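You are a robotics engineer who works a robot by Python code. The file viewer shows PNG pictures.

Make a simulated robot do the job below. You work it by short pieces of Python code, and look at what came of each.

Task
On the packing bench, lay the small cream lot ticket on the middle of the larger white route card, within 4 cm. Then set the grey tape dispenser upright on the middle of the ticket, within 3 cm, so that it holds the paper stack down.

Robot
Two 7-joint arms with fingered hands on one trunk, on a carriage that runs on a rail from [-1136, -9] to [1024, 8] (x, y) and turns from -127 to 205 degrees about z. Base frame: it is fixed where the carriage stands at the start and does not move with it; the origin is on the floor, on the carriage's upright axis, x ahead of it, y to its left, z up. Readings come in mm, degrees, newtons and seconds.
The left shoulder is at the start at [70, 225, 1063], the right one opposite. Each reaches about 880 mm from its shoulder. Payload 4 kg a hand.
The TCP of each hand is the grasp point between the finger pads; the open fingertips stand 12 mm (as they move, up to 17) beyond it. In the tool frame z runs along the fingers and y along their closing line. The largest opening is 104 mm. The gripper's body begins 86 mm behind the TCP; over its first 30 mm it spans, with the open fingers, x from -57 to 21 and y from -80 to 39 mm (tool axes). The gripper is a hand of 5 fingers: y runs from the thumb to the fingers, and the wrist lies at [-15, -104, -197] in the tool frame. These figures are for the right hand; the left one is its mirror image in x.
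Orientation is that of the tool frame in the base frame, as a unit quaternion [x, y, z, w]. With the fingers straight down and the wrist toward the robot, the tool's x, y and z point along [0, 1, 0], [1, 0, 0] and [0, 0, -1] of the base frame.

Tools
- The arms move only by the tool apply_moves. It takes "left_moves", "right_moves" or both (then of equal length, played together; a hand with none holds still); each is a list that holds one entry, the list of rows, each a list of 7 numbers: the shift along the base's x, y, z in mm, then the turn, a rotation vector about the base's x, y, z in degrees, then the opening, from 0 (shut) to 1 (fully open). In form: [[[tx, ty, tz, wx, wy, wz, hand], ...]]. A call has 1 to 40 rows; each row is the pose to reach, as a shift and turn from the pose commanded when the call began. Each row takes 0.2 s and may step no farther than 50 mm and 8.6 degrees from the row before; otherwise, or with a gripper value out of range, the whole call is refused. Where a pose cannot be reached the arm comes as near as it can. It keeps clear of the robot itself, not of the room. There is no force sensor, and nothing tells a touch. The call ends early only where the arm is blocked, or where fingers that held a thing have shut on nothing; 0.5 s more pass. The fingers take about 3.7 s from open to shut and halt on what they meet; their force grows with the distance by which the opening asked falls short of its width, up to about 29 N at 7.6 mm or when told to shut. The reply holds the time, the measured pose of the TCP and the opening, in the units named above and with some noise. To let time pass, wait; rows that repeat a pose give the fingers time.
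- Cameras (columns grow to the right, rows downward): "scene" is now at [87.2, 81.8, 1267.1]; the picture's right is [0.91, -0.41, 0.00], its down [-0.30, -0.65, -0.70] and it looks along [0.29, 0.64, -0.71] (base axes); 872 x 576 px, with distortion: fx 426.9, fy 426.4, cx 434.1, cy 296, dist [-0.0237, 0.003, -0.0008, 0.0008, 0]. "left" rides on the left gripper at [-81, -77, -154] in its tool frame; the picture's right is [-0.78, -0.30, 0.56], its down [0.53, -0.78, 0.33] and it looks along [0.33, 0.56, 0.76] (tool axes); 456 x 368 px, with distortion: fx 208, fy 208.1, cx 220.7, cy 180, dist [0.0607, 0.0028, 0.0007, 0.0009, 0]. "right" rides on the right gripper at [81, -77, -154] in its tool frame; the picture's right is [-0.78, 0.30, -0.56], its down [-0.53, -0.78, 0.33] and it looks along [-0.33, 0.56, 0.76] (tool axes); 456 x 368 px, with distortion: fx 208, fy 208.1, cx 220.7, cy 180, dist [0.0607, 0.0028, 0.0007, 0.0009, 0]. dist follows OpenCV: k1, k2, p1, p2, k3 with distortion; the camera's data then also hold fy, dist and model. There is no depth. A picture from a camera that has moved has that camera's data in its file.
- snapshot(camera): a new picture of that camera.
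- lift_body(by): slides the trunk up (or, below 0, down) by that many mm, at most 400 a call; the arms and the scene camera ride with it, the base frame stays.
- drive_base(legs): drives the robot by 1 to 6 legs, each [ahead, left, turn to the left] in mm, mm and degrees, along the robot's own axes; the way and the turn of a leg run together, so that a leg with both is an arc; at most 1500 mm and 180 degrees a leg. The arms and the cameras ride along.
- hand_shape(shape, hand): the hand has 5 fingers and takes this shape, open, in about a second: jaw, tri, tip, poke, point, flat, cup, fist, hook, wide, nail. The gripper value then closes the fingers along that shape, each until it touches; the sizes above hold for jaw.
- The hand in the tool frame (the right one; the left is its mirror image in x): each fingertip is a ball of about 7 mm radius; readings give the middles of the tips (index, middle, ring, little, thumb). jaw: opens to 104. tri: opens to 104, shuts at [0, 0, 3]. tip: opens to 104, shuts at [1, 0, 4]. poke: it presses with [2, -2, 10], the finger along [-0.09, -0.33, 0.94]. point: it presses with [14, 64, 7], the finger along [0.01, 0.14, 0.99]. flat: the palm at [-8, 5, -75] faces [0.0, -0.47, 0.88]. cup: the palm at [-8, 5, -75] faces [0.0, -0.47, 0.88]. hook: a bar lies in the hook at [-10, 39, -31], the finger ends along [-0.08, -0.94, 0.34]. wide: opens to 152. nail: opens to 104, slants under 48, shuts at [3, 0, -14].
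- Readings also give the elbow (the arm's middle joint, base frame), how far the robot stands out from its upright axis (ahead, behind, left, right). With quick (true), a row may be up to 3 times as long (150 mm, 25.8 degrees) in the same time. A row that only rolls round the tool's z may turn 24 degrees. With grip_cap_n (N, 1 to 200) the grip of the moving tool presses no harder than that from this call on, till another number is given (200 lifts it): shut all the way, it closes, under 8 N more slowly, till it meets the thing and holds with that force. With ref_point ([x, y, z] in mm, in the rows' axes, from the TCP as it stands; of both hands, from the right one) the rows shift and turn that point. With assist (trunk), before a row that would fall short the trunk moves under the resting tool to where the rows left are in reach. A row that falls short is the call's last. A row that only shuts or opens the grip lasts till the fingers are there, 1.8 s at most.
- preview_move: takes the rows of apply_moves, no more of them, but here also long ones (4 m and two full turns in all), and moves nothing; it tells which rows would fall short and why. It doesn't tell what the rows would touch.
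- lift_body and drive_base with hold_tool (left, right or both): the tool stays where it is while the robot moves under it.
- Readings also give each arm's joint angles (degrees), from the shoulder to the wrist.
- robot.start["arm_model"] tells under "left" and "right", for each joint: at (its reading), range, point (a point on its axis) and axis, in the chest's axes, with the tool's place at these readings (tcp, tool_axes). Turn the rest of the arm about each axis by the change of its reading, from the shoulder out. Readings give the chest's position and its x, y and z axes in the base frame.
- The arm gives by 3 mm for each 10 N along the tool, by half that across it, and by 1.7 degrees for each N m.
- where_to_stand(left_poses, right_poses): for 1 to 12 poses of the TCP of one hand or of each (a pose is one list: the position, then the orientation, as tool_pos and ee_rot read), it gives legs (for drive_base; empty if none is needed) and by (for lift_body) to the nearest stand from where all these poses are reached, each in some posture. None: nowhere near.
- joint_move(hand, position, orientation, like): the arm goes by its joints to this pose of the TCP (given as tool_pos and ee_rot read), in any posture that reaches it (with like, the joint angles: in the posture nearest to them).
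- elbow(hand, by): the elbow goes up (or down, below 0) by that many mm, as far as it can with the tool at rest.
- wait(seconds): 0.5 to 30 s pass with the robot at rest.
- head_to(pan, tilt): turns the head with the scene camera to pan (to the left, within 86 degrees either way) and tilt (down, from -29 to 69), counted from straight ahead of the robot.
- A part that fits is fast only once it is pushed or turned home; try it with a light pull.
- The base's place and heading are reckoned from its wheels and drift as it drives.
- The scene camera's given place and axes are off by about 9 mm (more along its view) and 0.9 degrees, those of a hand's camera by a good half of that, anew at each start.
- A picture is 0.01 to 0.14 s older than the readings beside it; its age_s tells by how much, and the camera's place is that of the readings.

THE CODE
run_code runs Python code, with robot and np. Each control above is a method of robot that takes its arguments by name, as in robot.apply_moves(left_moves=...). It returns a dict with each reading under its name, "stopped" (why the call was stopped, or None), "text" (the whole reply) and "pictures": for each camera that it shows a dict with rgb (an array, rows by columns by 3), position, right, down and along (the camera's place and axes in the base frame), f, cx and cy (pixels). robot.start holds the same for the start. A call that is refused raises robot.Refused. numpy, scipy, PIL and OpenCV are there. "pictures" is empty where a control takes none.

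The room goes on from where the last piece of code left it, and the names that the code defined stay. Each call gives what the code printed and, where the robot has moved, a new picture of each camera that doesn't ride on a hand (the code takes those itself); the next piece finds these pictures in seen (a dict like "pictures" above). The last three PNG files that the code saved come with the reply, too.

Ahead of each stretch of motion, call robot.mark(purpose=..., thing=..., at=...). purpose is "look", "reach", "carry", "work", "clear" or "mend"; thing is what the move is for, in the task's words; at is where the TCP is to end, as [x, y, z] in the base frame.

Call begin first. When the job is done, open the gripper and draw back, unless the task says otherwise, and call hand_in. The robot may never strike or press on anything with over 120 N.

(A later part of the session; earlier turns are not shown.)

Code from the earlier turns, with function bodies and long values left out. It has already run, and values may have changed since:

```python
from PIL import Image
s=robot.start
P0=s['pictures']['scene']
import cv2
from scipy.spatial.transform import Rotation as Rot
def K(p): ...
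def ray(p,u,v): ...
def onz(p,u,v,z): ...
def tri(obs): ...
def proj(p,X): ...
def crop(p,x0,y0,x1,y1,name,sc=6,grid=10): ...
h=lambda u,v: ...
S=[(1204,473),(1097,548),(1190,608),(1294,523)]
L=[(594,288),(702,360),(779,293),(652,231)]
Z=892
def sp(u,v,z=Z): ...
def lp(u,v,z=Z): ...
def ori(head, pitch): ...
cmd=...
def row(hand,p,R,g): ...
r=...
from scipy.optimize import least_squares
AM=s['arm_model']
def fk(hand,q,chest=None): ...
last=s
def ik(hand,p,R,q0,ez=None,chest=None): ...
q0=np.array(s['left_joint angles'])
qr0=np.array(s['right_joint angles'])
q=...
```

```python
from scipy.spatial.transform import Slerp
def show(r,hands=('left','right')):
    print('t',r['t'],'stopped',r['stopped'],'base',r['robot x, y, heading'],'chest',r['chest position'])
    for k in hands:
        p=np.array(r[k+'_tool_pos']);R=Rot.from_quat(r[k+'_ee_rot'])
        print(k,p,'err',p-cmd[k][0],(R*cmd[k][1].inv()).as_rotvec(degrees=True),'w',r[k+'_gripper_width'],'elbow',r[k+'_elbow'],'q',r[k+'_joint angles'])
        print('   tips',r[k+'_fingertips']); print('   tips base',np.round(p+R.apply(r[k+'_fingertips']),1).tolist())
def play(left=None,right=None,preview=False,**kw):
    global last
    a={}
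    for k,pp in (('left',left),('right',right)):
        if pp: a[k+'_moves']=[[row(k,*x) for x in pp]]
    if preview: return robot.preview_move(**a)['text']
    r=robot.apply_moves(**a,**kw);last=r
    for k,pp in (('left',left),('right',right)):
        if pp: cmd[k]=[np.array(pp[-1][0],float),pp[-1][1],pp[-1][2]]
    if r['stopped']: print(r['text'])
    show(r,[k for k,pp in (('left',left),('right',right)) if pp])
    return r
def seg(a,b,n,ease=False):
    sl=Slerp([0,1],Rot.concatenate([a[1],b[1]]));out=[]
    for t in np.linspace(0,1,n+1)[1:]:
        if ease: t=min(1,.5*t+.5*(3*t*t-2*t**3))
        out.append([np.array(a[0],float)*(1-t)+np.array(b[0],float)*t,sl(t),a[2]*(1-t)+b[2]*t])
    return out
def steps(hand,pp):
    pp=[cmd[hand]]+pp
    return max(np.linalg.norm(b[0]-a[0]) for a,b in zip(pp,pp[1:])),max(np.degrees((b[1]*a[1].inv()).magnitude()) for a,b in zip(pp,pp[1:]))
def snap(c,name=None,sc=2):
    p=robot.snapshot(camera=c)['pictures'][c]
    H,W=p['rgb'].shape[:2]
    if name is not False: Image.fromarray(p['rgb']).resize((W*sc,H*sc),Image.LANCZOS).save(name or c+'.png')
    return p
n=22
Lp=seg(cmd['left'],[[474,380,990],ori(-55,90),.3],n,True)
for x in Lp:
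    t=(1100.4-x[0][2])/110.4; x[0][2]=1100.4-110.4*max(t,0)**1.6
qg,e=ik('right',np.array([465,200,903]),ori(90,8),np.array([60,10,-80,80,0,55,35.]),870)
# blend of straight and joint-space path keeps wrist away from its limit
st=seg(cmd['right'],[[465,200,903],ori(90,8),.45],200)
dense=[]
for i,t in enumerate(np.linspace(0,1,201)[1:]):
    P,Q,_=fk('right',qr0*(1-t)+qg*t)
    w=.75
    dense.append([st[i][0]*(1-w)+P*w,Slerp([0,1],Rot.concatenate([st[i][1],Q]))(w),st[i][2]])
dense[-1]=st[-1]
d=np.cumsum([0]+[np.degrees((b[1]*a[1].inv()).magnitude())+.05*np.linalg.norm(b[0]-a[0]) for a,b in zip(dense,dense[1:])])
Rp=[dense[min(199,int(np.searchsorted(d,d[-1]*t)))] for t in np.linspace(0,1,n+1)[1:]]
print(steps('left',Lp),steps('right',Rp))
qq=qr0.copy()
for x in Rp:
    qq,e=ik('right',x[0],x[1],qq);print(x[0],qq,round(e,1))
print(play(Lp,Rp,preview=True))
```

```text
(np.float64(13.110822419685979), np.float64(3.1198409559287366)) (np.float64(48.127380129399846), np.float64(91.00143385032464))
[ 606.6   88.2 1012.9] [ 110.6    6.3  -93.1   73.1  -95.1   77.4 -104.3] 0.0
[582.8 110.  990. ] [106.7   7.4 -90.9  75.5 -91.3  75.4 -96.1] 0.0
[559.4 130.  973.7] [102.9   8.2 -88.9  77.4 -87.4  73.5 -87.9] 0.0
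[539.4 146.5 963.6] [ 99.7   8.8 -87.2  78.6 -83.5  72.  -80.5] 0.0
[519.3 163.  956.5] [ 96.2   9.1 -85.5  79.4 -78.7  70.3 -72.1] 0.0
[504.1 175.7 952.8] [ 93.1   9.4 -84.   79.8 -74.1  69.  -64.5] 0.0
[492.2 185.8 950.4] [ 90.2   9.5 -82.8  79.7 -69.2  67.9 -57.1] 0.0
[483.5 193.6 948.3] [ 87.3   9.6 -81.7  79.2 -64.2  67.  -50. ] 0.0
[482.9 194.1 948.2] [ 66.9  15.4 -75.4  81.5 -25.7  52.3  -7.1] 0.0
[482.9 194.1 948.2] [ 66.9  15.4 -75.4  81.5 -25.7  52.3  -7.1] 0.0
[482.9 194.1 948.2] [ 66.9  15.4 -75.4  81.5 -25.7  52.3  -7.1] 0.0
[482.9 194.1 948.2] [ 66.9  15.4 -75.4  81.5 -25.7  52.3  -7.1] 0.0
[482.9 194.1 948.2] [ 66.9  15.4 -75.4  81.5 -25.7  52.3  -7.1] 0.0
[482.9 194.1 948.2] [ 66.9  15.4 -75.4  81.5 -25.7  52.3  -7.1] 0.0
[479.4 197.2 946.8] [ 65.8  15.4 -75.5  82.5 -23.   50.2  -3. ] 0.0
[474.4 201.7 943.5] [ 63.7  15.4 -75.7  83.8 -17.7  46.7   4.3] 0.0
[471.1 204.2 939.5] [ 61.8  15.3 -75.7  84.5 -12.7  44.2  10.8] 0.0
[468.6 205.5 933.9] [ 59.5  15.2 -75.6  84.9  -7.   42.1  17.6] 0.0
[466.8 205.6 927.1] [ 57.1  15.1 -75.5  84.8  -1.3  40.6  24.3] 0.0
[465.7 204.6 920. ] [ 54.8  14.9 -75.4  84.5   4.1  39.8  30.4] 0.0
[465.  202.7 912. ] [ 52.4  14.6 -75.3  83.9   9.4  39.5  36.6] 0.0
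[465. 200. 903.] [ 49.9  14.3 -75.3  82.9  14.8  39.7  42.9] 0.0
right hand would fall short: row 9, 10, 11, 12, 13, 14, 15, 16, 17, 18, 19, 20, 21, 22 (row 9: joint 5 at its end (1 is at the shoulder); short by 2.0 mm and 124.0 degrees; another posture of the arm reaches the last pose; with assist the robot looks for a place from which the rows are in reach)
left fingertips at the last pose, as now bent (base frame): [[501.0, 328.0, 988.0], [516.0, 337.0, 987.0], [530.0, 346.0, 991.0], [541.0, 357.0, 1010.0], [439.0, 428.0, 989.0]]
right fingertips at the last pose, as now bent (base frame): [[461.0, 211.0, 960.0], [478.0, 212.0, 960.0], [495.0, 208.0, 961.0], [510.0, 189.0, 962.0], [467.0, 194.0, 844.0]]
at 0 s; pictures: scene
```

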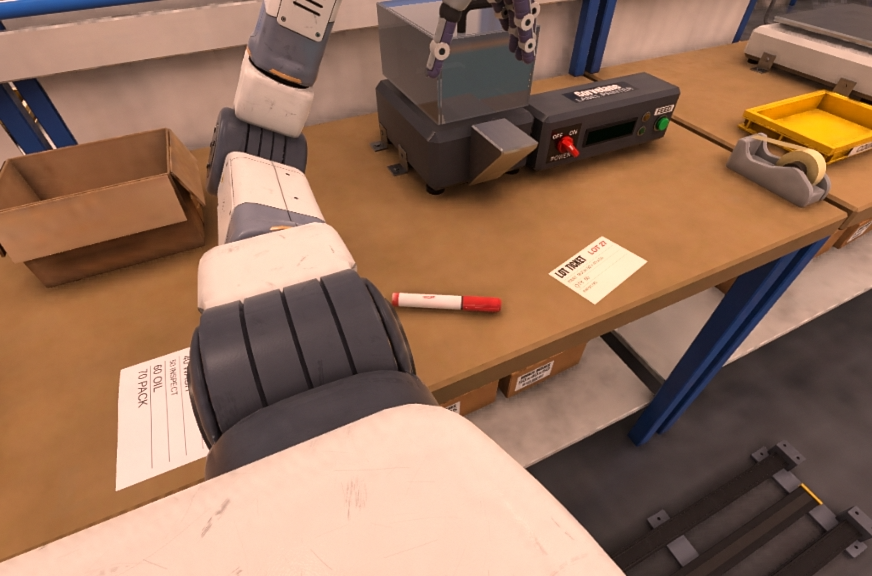

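```python
n=20
Lp=seg(cmd['left'],[[474,380,990],ori(-55,90),.3],n,True)
for x in Lp:
    t=(1100.4-x[0][2])/110.4; x[0][2]=1100.4-110.4*max(t,0)**1.6
Rp=seg(cmd['right'],[[465,200,903],ori(90,8),.45],n,True)
print(steps('left',Lp),steps('right',Rp))
txt=play(Lp,Rp,preview=True);print(txt)
t2=play(None,Rp+[[np.array([465,280,900]),ori(90,8),.3],[np.array([465,290,980]),ori(90,20),0],[np.array([465,345,935]),ori(90,35),0],[np.array([465,345,915]),ori(90,35),0],[np.array([465,250,940]),ori(90,35),0]],preview=True);print(t2)
if txt.startswith('every') and t2.startswith('every'):
    robot.mark(purpose='reach',thing='lot ticket',at=[474,380,990])
    r=play(Lp,Rp)
    P1l=snap('left');P1r=snap('right');P1=snap('scene',False)
```

```text
(np.float64(14.423593973749062), np.float64(3.430631867314949)) (np.float64(16.105377192348342), np.float64(7.203928127310195))
every row is in reach
left fingertips at the last pose, as now bent (base frame): [[501.0, 328.0, 988.0], [516.0, 337.0, 987.0], [530.0, 346.0, 991.0], [541.0, 357.0, 1010.0], [439.0, 428.0, 989.0]]
right fingertips at the last pose, as now bent (base frame): [[461.0, 211.0, 960.0], [478.0, 212.0, 960.0], [495.0, 208.0, 961.0], [510.0, 189.0, 962.0], [467.0, 194.0, 844.0]]
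every row is in reach
right fingertips at the last pose, as now bent (base frame): [[461.0, 286.0, 985.0], [478.0, 287.0, 986.0], [495.0, 284.0, 988.0], [510.0, 267.0, 997.0], [467.0, 218.0, 890.0]]
t 4.6 stopped None base [1.8, -1.0, 0.0] chest [-2.3, -0.6, 1062.1]
left [471.9 379.8 991.2] err [-2.1 -0.2  1.2] [0.3 0.1 0. ] w 32.8 elbow [116.6, 553.6, 1132.2] q [-23.9, 102.5, 36.1, 101.0, 125.9, -69.5, -39.0]
   tips [[-4.9, 23.5, 4.3], [11.1, 23.3, 3.9], [27.0, 23.3, 0.4], [43.5, 24.7, -11.2], [-0.9, -23.5, 2.9]]
   tips base [[481.4, 357.8, 986.8], [494.4, 367.1, 987.2], [507.4, 376.2, 990.7], [521.7, 384.5, 1002.3], [457.7, 398.5, 988.4]]
right [465.4 199.9 902.3] err [ 0.4 -0.1 -0.7] [ 0.1  0.2 -0.3] w 46.5 elbow [348.9, -299.8, 877.2] q [56.4, 15.6, -84.7, 83.0, -150.2, -42.2, -147.0]
   tips [[6.3, 31.5, 4.0], [-11.1, 30.8, 3.7], [-27.2, 30.4, 0.2], [-43.5, 33.8, -11.9], [-0.4, -30.8, 2.7]]
   tips base [[459.3, 208.2, 933.0], [476.7, 207.7, 932.3], [492.7, 204.1, 932.3], [509.0, 192.5, 937.2], [465.7, 198.4, 871.4]]
at 5 s; pictures: scene, left.png, right.png
```

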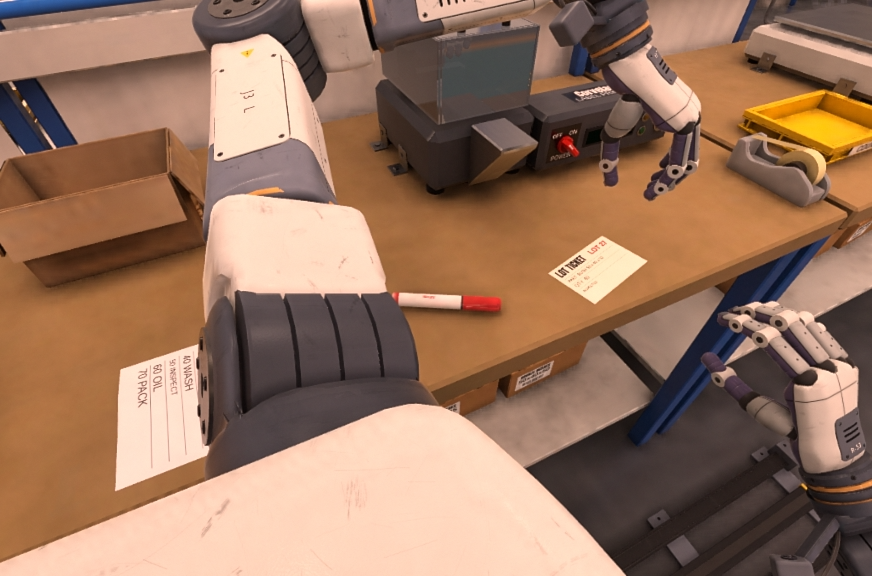

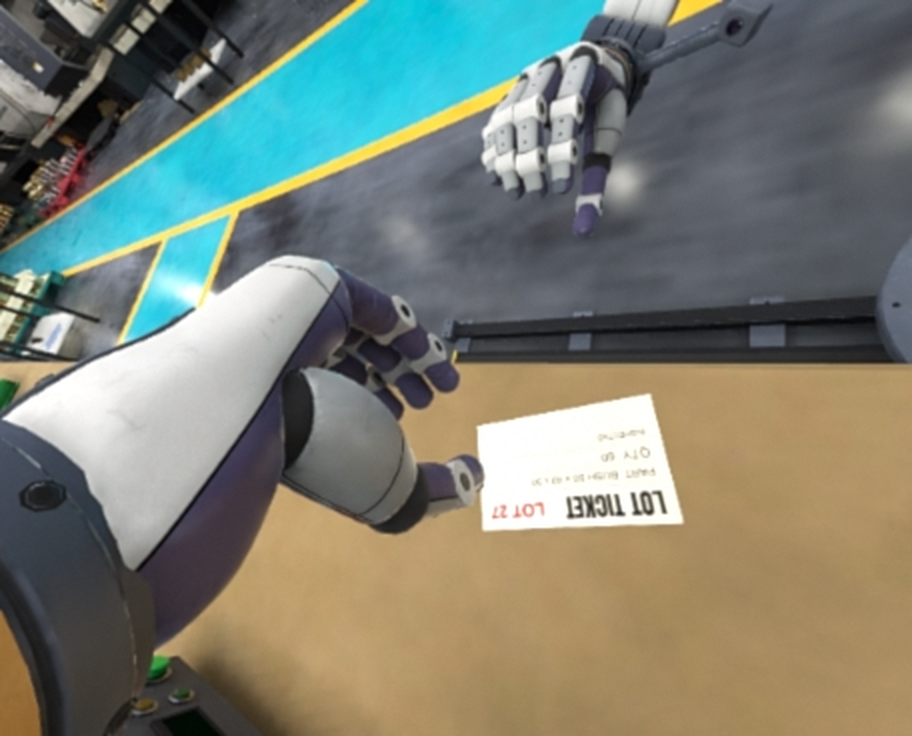

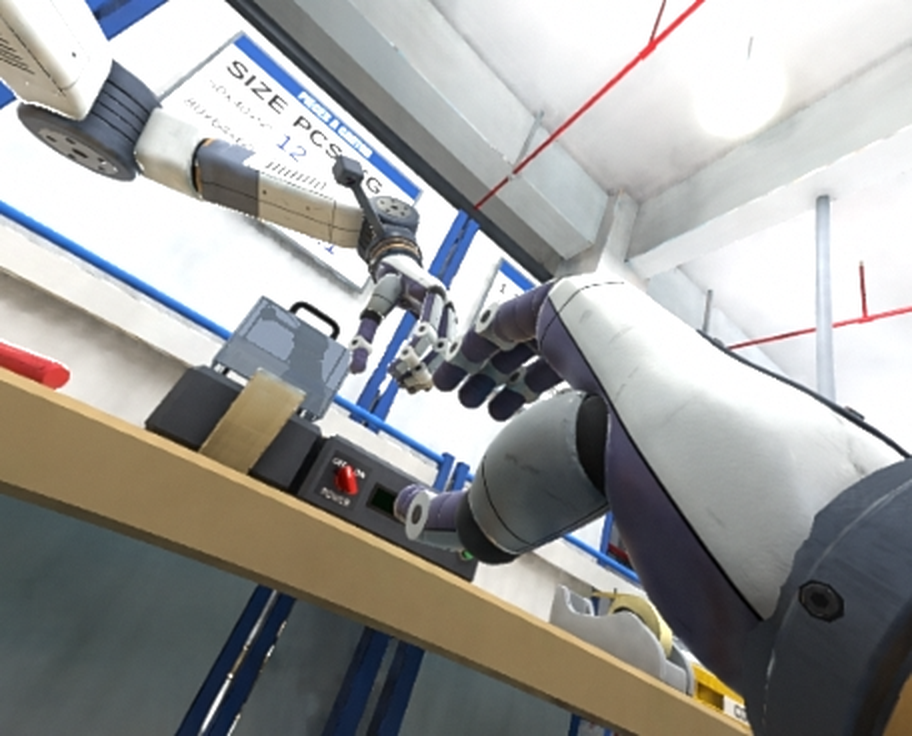

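```python
from scipy.ndimage import map_coordinates
from PIL import ImageDraw
R1=last
def edgepts(p,a,b,ch=2,w=4,t0=.12,t1=.88,n=25):
    im=p['rgb'][:,:,ch].astype(float) if isinstance(ch,int) else p['rgb'].astype(float)@np.array(ch,float)
    a=np.array(a,float);b=np.array(b,float);d=(b-a)/np.linalg.norm(b-a);nn=np.array([-d[1],d[0]]);out=[]
    ss=np.arange(-w,w+.01,.1)
    for t in np.linspace(t0,t1,n):
        c=a+(b-a)*t;xy=c+ss[:,None]*nn
        v=map_coordinates(im,[xy[:,1],xy[:,0]],order=3,mode='nearest');g=np.abs(np.gradient(v));g=np.maximum(g-.5*g.max(),0)
        out.append(c+nn*(g@ss)/g.sum())
    return np.array(out)
def quad(p,C,rng=None,**kw):
    Ls=[]
    for i in range(4):
        k=dict(kw)
        if rng and i in rng: k['t0'],k['t1']=rng[i]
        e=edgepts(p,C[i],C[(i+1)%4],**k);vx,vy,x,y=cv2.fitLine(e.astype(np.float32),cv2.DIST_HUBER,0,.01,.01).ravel()
        Ls.append(np.cross([x,y,1],[x+vx,y+vy,1]))
    o=[np.cross(Ls[i-1],Ls[i]) for i in range(4)]
    return np.array([x[:2]/x[2] for x in o])
q_s=quad(P0,[h(*x) for x in S]);q_l0=quad(P0left,[h(*x) for x in L])
q_l1=quad(P1l,[h(*x) for x in [(483,530),(683,523),(650,394),(477,426)]],rng={3:(.65,.9)})
for i in range(4): print(tri([(P0left,*q_l0[i]),(P1l,*q_l1[i])]),tri([(P0,*q_s[i]),(P0left,*q_l0[i]),(P1l,*q_l1[i])]))
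def tips(r,k): return np.array(r[k+'_tool_pos'])+Rot.from_quat(r[k+'_ee_rot']).apply(r[k+'_fingertips'])
def over(p,box,pts,name,sc=6,rad=7):
    crop(p,*box,name,sc);im=Image.open(name);d=ImageDraw.Draw(im)
    for X in pts:
        u=proj(p,X)[0];rr=rad*p['f']/((X-p['position'])@p['along'])*sc
        x=(u[0]-box[0]+.5)*sc;y=(u[1]-box[1]+.5)*sc
        if rr>0: d.ellipse([x-rr,y-rr,x+rr,y+rr],outline=(0,255,0))
    im.save(name)
T=np.r_[tips(R1,'left'),tips(R1,'right')]
over(P1,(580,150,800,390),T,'a.png',5)
over(P1l,(180,70,320,260),T,'b.png',6)
over(P1r,(150,150,290,280),T,'c.png',8)
```

```text
(array([513.9, 425.2, 866.7]), [1.9641979142876085, 1.9641979142874306]) (array([498.2, 423.5, 896.9]), [3.8409961168742317, 4.085721959268235, 3.2758370622524287])
(array([390.5, 390.9, 888.1]), [0.1914429498535085, 0.1914429498534396]) (array([390.9, 390.5, 891.5]), [2.4265373115379782, 1.6183580408209175, 0.864482429951229])
(array([410. , 324.4, 884.3]), [0.44010174564791366, 0.44010174564778887]) (array([409.5, 325.4, 890.2]), [2.4779593732550476, 1.9182679820161537, 0.61533327666501])
(array([519.2, 357.3, 889.6]), [1.4893979376384108, 1.4893979376385427]) (array([519.3, 356.7, 893.9]), [5.243887192670152, 2.747513667227314, 3.27063115394755])
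at 5 s; pictures: a.png, b.png, c.png
```

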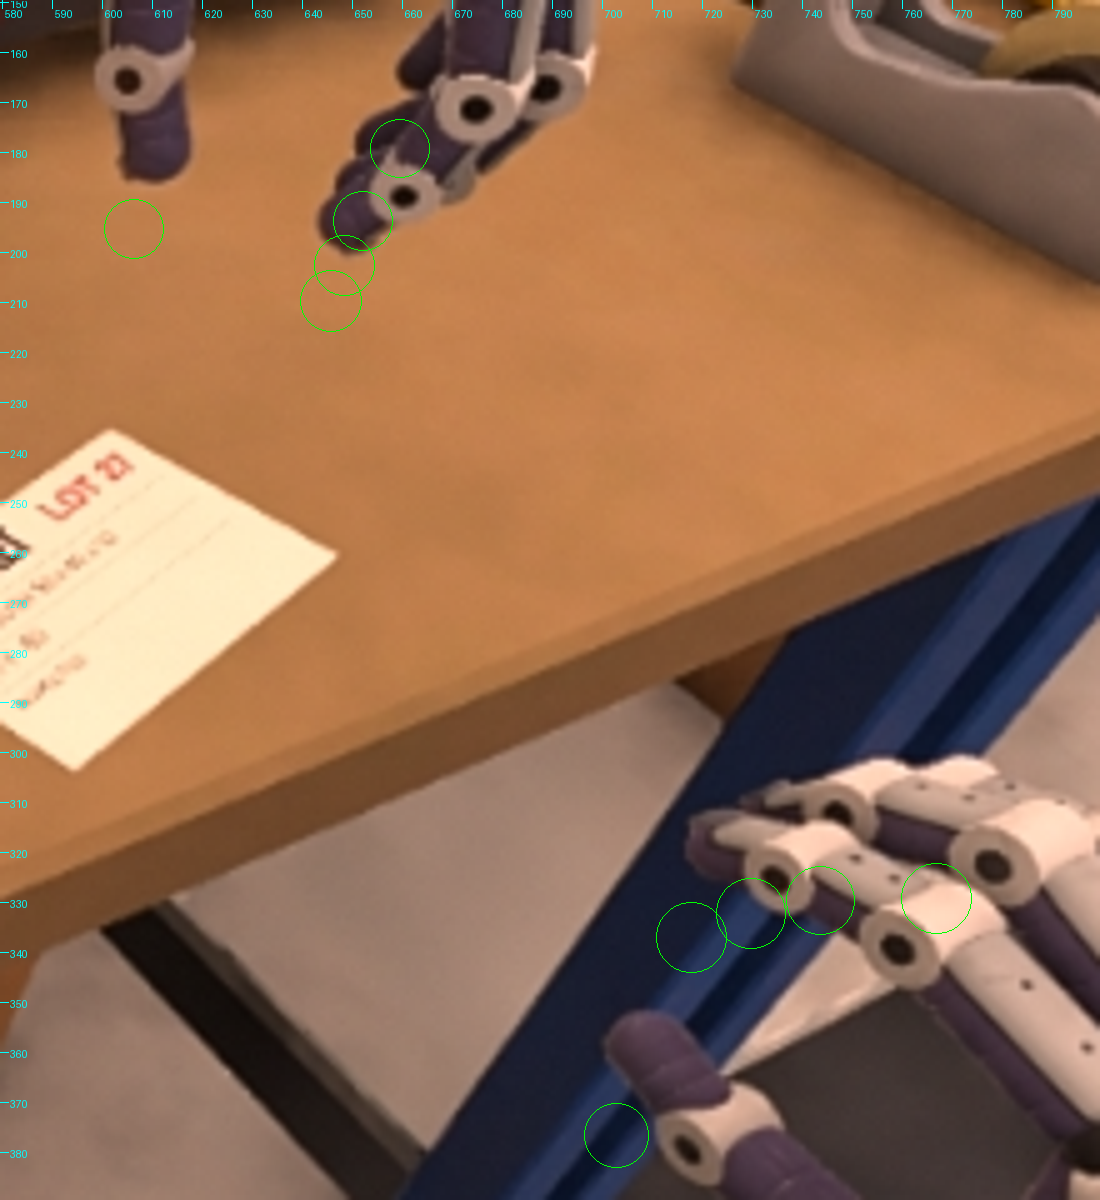

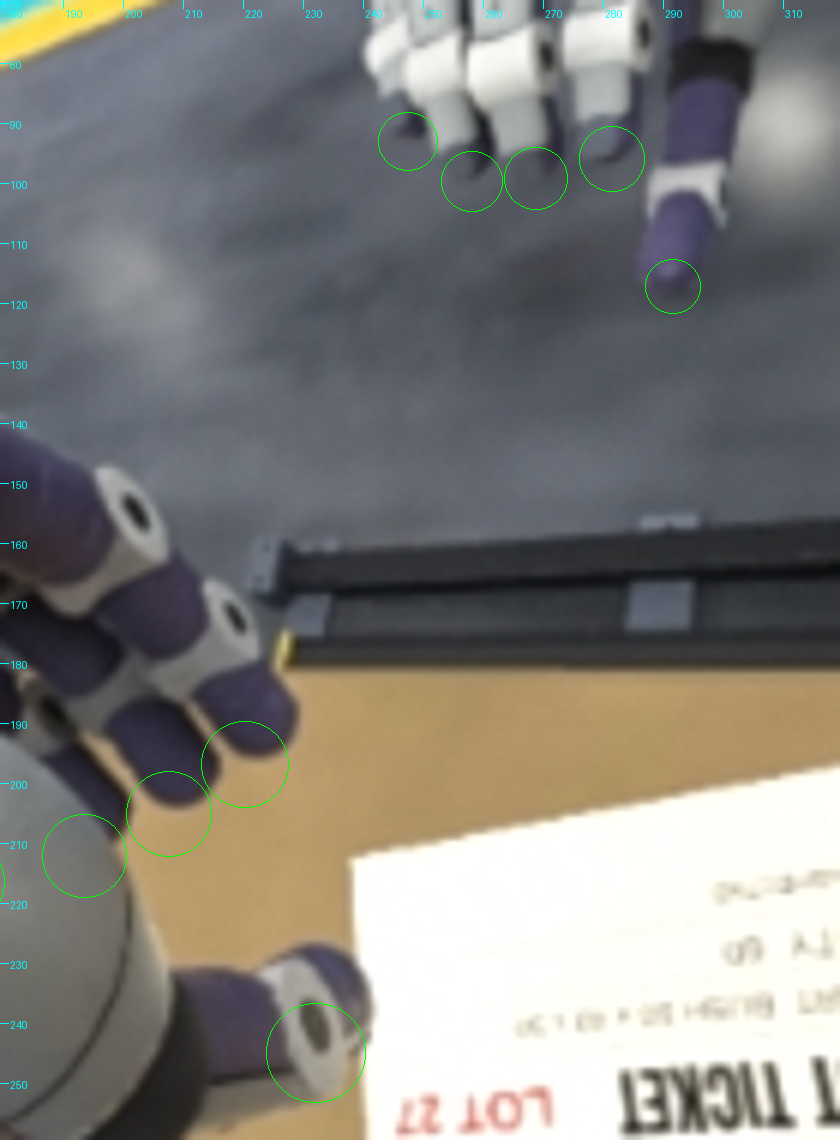

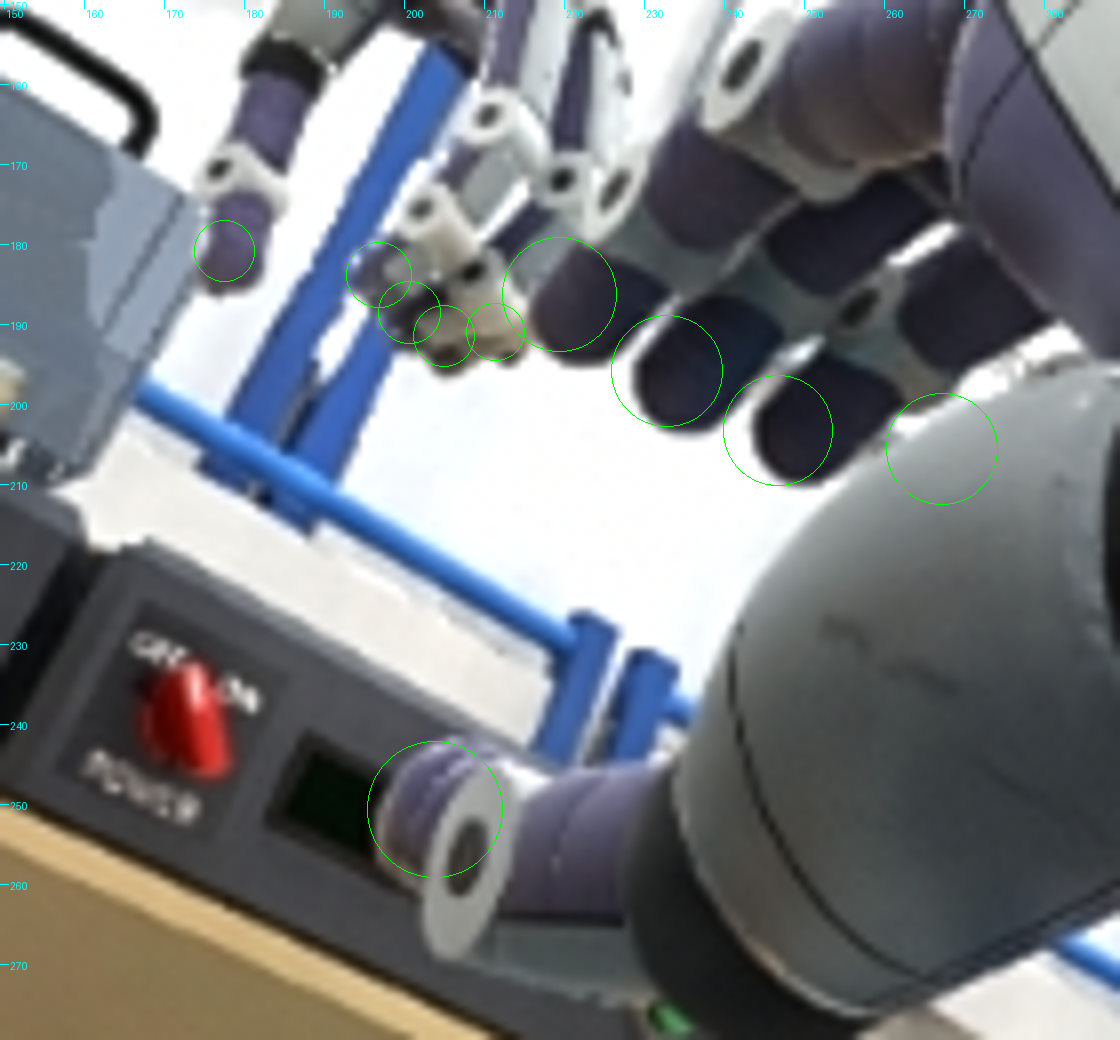

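```python
over(P0,(400,0,560,100),tips(s,'left'),'a.png',7)
crop(P1r,0,170,380,368,'b.png',4,20)
crop(P1,420,200,860,420,'c.png',4,20)
```

```text
at 5 s; pictures: a.png, b.png, c.png
```

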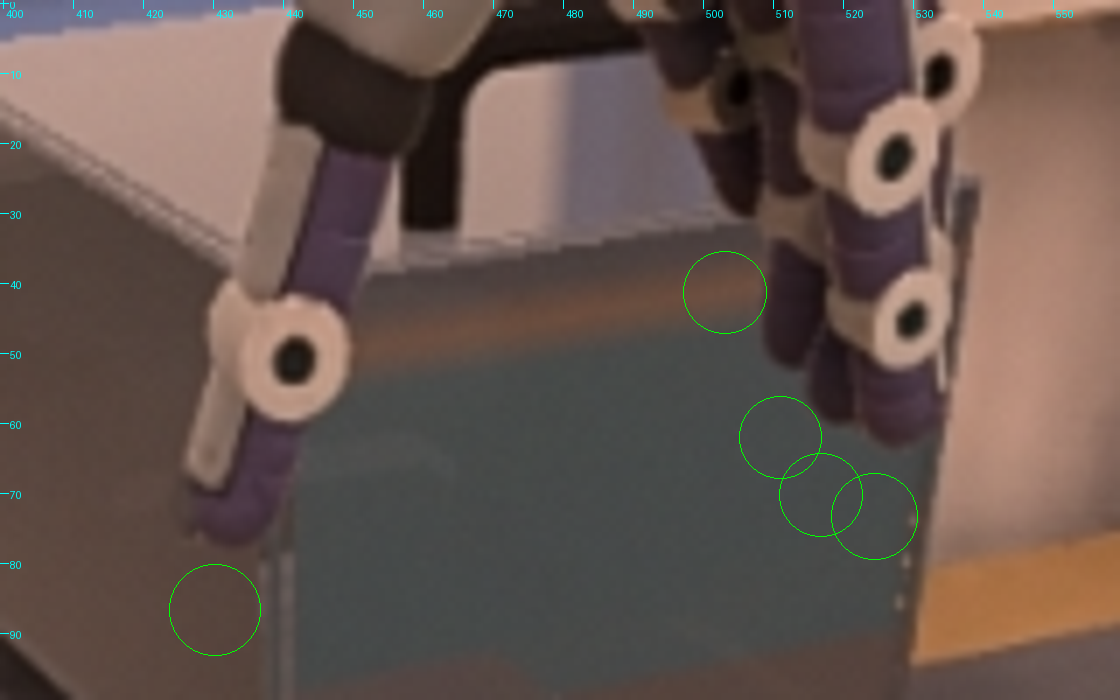

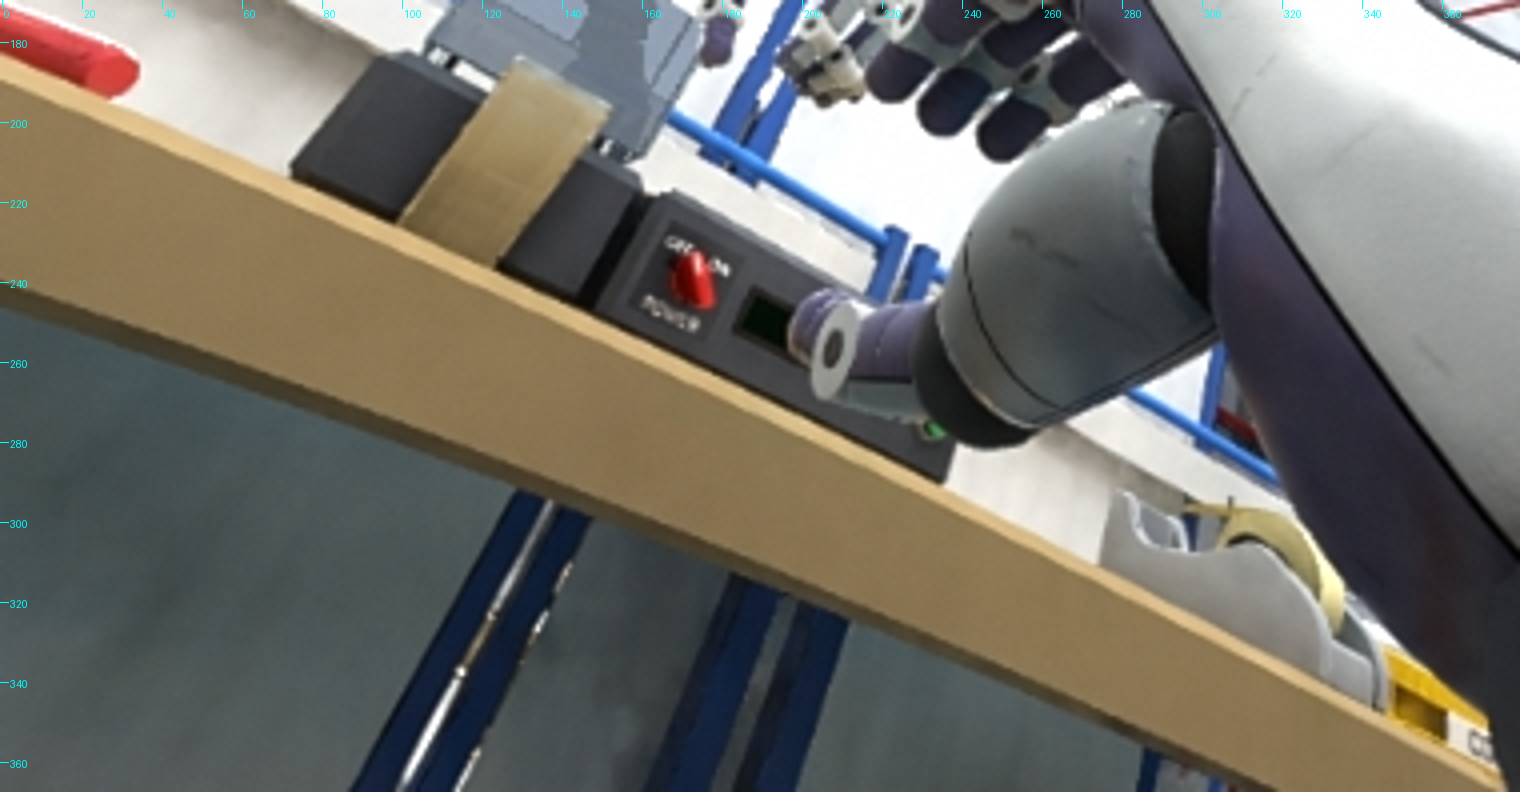

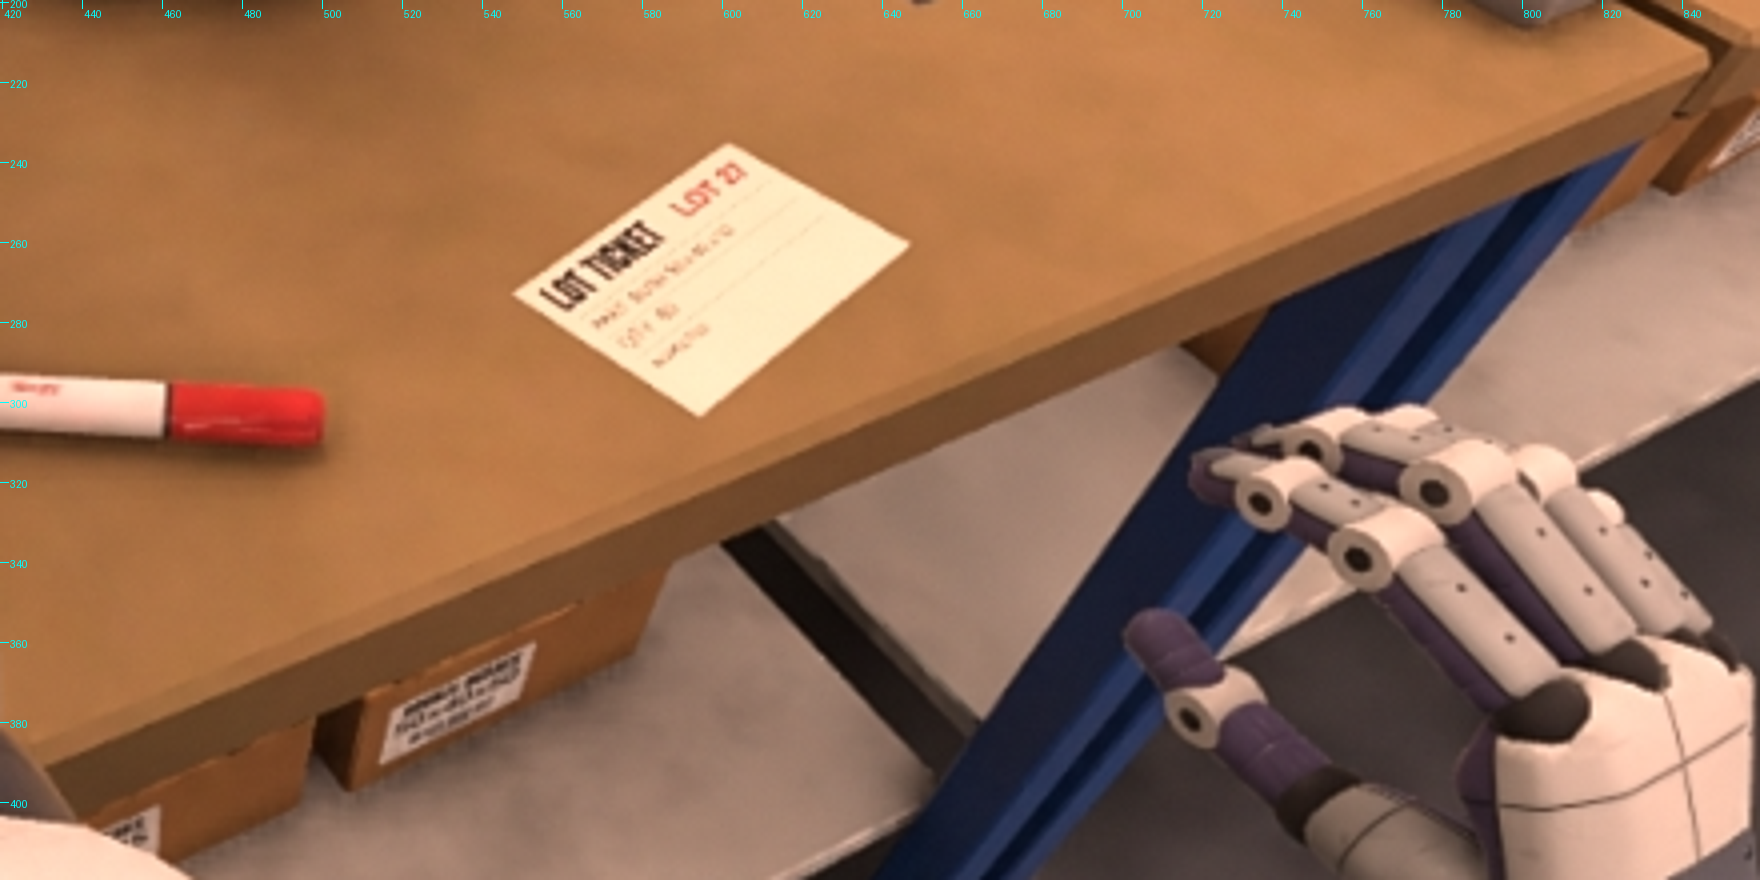

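```python
def cp(box,sc,x,y): return (box[0]+x/sc-.5,box[1]+y/sc-.5)
def corr(p,c):
    M=np.stack([p['right'],p['down'],p['along']],1);M2=M@Rot.from_rotvec(np.radians(c[3:])).as_matrix()
    q=dict(p);q['position']=p['position']+M@c[:3];q['right'],q['down'],q['along']=M2.T;return q
TL0=tips(s,'left');TL1=tips(R1,'left');TR1=tips(R1,'right')
pics={'s0':(P0,0),'s1':(P1,0),'l0':(P0left,1),'l1':(P1l,1),'r0':(P0right,2),'r1':(P1r,2)}
known=[('s0',TL0[4],cp((400,0),7,232,502)),('s0',TL0[0],cp((400,0),7,897,403)),
('s1',TL1[4],(611.1,179.9)),('s1',TL1[0],(649.3,193.9)),('s1',TR1[4],(707.9,358.7)),('s1',TR1[0],(723.5,318.3)),
('l1',TL1[0],(222.3,188.8)),('l1',TL1[1],(209.3,197)),('l1',TL1[4],(233.2,234.8)),('l1',TR1[4],(291,113.3)),('l1',TR1[0],(280,91.7)),('l1',TR1[1],(267.8,94.5)),
('r1',TR1[0],(222.6,188.3)),('r1',TR1[1],(235.5,196.8)),('r1',TR1[2],(249.9,203.9)),('r1',TR1[4],(205.4,250.5)),('r1',TL1[4],(178.1,182.3)),('r1',TL1[0],(197.1,184.8))]
b=(0,170);c=(420,200)
# edge kind 0: top of chamfer, 1: lower line of chamfer
edges=[('r1',1,cp(b,4,0,84)),('r1',1,cp(b,4,400,246)),('r1',1,cp(b,4,800,428)),('r1',1,cp(b,4,1200,629)),
('r1',0,cp(b,4,105,98)),('r1',0,cp(b,4,397,223)),('r1',0,cp(b,4,590,312)),('r1',0,cp(b,4,945,486)),('r1',0,cp(b,4,1380,714)),
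('s1',1,cp(c,4,48,769)),('s0',1,(530+610/8-.5,220+798/8-.5)),('s0',1,(669.5,220+580/8-.5)),('s1',1,cp(c,4,1706,69)),('s1',1,(799.5,150+432/5-.5)),
('s0',0,(530+490/8-.5,220+798/8-.5)),('s0',0,(669.5,220+538/8-.5))]
for k,a_,b_ in (('l1',(240,181),(440,181)),('l0',h(545,58),h(905,347))):
    for e in edgepts(pics[k][0],a_,b_,ch=0,n=4): edges.append((k,1,tuple(e)))
free=[[('s0',h(1075,287)),('l0',h(481,354)),('r1',cp(b,4,611,106))],[('s0',h(1005,305)),('l0',h(508,413)),('r1',cp(b,4,518,58))],
[('s0',h(1151,306)),('l0',h(440,316)),('r1',(175.3,243.7))],[('s0',(846,216.5)),('l0',(267,23.5)),('r0',h(220,97))]]
tk={'s0':q_s,'l0':q_l0,'l1':q_l1}
def rect(x,y,th,w,hh,z):
    a=np.radians(th);u=np.array([np.cos(a),np.sin(a),0]);v=np.array([-np.sin(a),np.cos(a),0])
    return np.array([np.array([x,y,z])+u*w/2*i+v*hh/2*j for i,j in ((1,1),(-1,1),(-1,-1),(1,-1))])
keys=list(pics)
def res(x):
    C=x[:18].reshape(3,6);tx,ty,th,w,hh,Z,y0,sl,ch=x[18:27];N=x[27:27+6*len(keys)].reshape(-1,6);F=x[27+6*len(keys):].reshape(-1,3)
    Q={k:corr(pics[k][0],C[pics[k][1]]+N[i]) for i,k in enumerate(keys)}
    r=[(C/np.array([[7,7,10,.7,.7,.7],[4,4,6,.4,.4,.4],[4,4,6,.4,.4,.4]])).ravel(),(N/np.array([.7,.7,.7,.15,.15,.15])).ravel()]
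    for k,X,u in known: r.append((proj(Q[k],X)[0]-u)/1.0)
    for k,q in tk.items(): r.append(((proj(Q[k],rect(tx,ty,th,w,hh,Z+.5))-q)/.4).ravel())
    for k,kind,u in edges:
        A,B=proj(Q[k],[[xx,y0+sl*(xx-450)+(ch if kind==0 else 0),Z-(ch if kind else 0)] for xx in (400,500)])
        o,d=ray(Q[k],*u);X1=np.array([450,y0+(ch if kind==0 else 0),Z-(ch if kind else 0)]);nn=np.cross(X1-o,[1,sl,0]);nn/=np.linalg.norm(nn)
        r.append([nn@d*Q[k]['f']/.6])
    for X,ob in zip(F,free):
        for k,u in ob: r.append((proj(Q[k],X)[0]-u)/1.2)
    return np.concatenate(r)
x0=np.r_[np.zeros(18),455,375,15,113,70,892,300,0,4,np.zeros(6*len(keys)),434,518,1004,382,519,1003,541,559,948,898,309,885]
o=least_squares(res,x0,loss='soft_l1');np.set_printoptions(precision=2,suppress=True)
sd=np.sqrt(np.diag(np.linalg.inv(o.jac.T@o.jac)))
print(o.x[:18].reshape(3,6));print(o.x[18:27],o.x[25],sd[18:27]);print(o.x[-12:].reshape(-1,3));print(np.sqrt(np.mean(o.fun**2)),np.abs(o.fun).max())
CAL=dict(zip(('scene','left','right'),o.x[:18].reshape(3,6)));FIT=o.x[18:27]
```

```text
[[-4.69  9.65 -1.12 -0.71 -0.19  0.68]
 [-1.12  7.63 -1.22  0.14 -0.17  0.14]
 [-2.75 -0.18 -0.81  0.17  0.14 -0.07]]
[464.35 378.36  15.82 125.89  75.17 860.56 303.19   0.01   4.89] 0.007157355943552039 [0.93 0.79 0.3  0.86 0.67 0.9  0.67 0.01 0.5 ]
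[[447.54 534.54 975.64]
 [390.54 535.11 974.26]
 [566.79 581.13 911.6 ]
 [918.42 309.49 852.35]]
0.8851418051558203 6.492679414385805
at 5 s; pictures: none, as the robot has not moved
```

```python
Z=860.5
print([(i,round(v,1)) for i,v in enumerate(o.fun) if abs(v)>2.5],len(o.fun))
robot.mark(purpose='reach',thing='lot ticket',at=[487.5,385,870])
Lp=seg(cmd['left'],[[487.5,385,879],ori(-55,88.6),.3],8,True)
Rp=seg(cmd['right'],[[465,212,863],ori(90,5),.36],8,True)
r=play(Lp,Rp);R2=r
P2l=snap('left');P2r=snap('right');P2=snap('scene',False)
over(corr(P2r,CAL['right']),(60,150,290,290),np.r_[tips(r,'left'),tips(r,'right')],'c.png',6)
```

```text
[(92, np.float64(-6.5)), (100, np.float64(-3.2)), (101, np.float64(3.6))] 162
t 6.7 stopped None base [1.8, -1.0, 0.0] chest [-0.1, -0.0, 1061.7]
left [486.7 384.4 880. ] err [-0.8 -0.6  1. ] [ 0.23 -0.09 -0.08] w 33.0 elbow [126.6, 554.6, 1111.8] q [-35.4, 100.7, 30.5, 102.0, 125.1, -54.3, -48.3]
   tips [[-4.9, 23.5, 4.3], [11.1, 23.3, 3.9], [27.0, 23.3, 0.4], [43.5, 24.7, -11.2], [-0.9, -23.5, 2.9]]
   tips base [[496.2, 362.3, 876.2], [509.2, 371.6, 876.7], [522.2, 380.7, 880.2], [536.3, 389.2, 891.9], [472.6, 403.1, 876.6]]
right [466.7 210.6 862.6] err [ 1.7 -1.4 -0.4] [ 0.22 -0.01 -0.32] w 38.4 elbow [339.1, -269.5, 856.7] q [53.0, 10.9, -87.0, 73.8, -150.2, -51.0, -149.8]
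   tips [[5.9, 26.2, 4.2], [-10.6, 25.4, 3.9], [-26.8, 27.2, 0.2], [-42.5, 28.3, -12.6], [-0.1, -27.2, 2.5]]
   tips base [[460.8, 217.0, 888.4], [477.3, 216.5, 887.6], [493.5, 212.9, 889.7], [509.1, 200.2, 891.9], [466.8, 210.8, 835.3]]
at 7 s; pictures: scene, left.png, right.png, c.png
```

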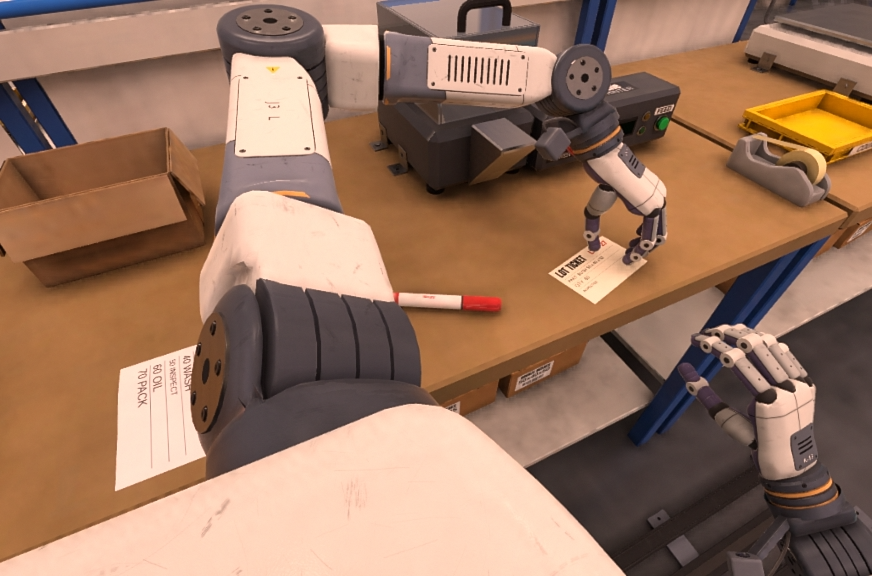

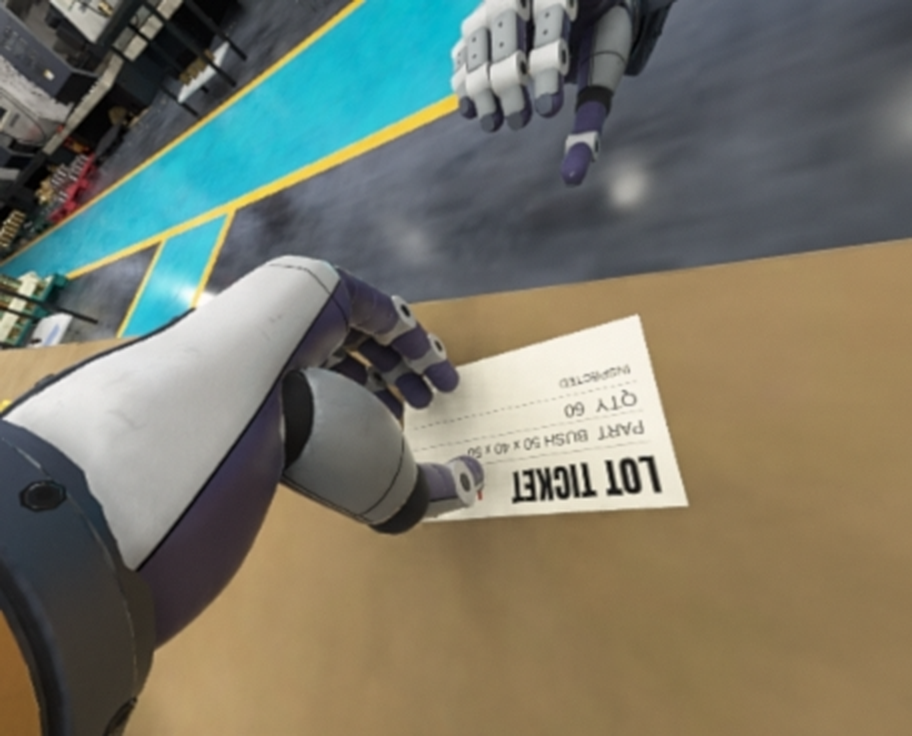

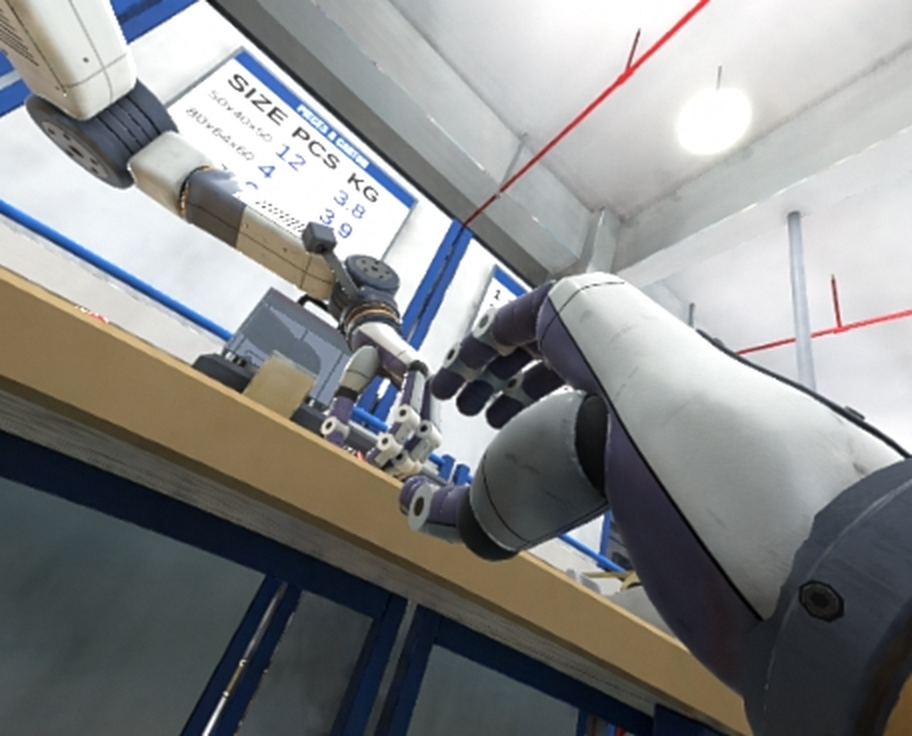

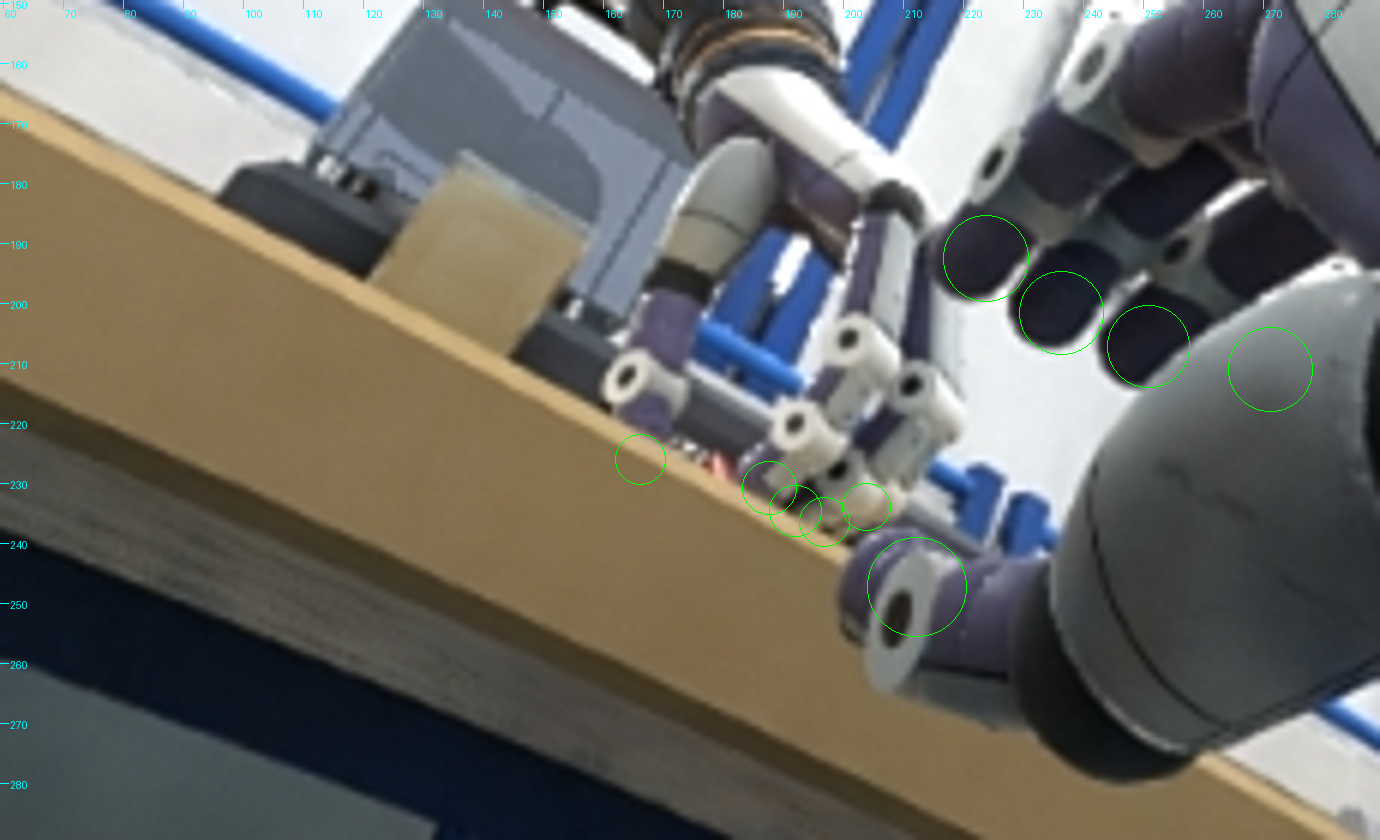

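```python
Q=corr(P2l,CAL['left']);pr=proj(Q,rect(*FIT[:5],861));print(pr)
e1=edgepts(P2l,h(689,505),h(639,314));e0=edgepts(P2l,h(490,516),h(689,505),w=2.5);e2=edgepts(P2l,h(639,314),h(470,363))
def line(e):
    vx,vy,x,y=cv2.fitLine(e.astype(np.float32),cv2.DIST_HUBER,0,.01,.01).ravel();return np.cross([x,y,1],[x+vx,y+vy,1])
def isect(a,b):
    x=np.cross(line(a),line(b));return x[:2]/x[2]
c1,c2=isect(e0,e1),isect(e1,e2);print(c1,c2)
for i,c_ in ((1,c1),(2,c2)):
    print(tri([(Q,*c_),(corr(P0,CAL['scene']),*q_s[i]),(corr(P0left,CAL['left']),*q_l0[i]),(corr(P1l,CAL['left']),*q_l1[i])]))
for z in (855,860,865,870):
    print(z,np.linalg.norm(onz(Q,*c1,z)-onz(Q,*c2,z)),np.linalg.norm(onz(corr(P1l,CAL['left']),*q_l1[1],z)-onz(corr(P1l,CAL['left']),*q_l1[2],z)),np.linalg.norm(onz(corr(P0,CAL['scene']),*q_s[1],z)-onz(corr(P0,CAL['scene']),*q_s[2],z)))
Qr=corr(P2r,CAL['right'])
for u in (cp((60,150),6,220,203),cp((60,150),6,512,358)):
    o_,d=ray(Qr,*u);print(o_+d*(308-o_[1])/d[1])
```

```text
[[201.09 262.3 ]
 [345.54 252.75]
 [319.63 157.57]
 [202.83 191.85]]
[343.54 252.33] [318.46 156.52]
(array([394.95, 395.65, 861.13]), [1.7253235954818682, 1.7961822251610093, 3.196632059195294, 2.5749084101017408])
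(array([414.12, 324.67, 862.12]), [0.5917867576463559, 0.4340574073098222, 1.6703434968756972, 1.2172997895523405])
855 78.7703472370042 77.37056830392879 72.3856448176189
860 76.5625718644117 76.03677200230392 71.49449919738512
865 74.35479649181917 74.70297570067909 70.60335357715125
870 72.14702111922672 73.3691793990542 69.71220795691742
[358.01 308.   860.51]
[415.74 308.   860.54]
at 7 s; pictures: none, as the robot has not moved
```

```python
r=play([[np.array([487.5,385,z]),ori(-55,88.6),.3] for z in (875,872,869.5)]);R3=r
P3l=snap('left');P3=snap('scene',False);crop(P3,530,190,690,320,'c.png',7)
```

```text
t 7.8 stopped None base [1.8, -1.0, 0.0] chest [-0.8, -0.1, 1062.1]
left [485.  384.2 873. ] err [-2.5 -0.8  3.5] [ 0.48 -0.13 -0.08] w 33.5 elbow [130.5, 554.9, 1111.3] q [-36.4, 100.9, 30.1, 101.9, 125.2, -53.1, -49.0]
   tips [[-4.9, 23.5, 4.3], [11.1, 23.3, 3.9], [27.0, 23.3, 0.4], [43.5, 24.7, -11.2], [-0.9, -23.5, 2.9]]
   tips base [[494.5, 362.1, 869.1], [507.5, 371.4, 869.6], [520.5, 380.5, 873.2], [534.6, 389.0, 885.0], [470.9, 402.9, 869.7]]
at 8 s; pictures: scene, left.png, c.png
```

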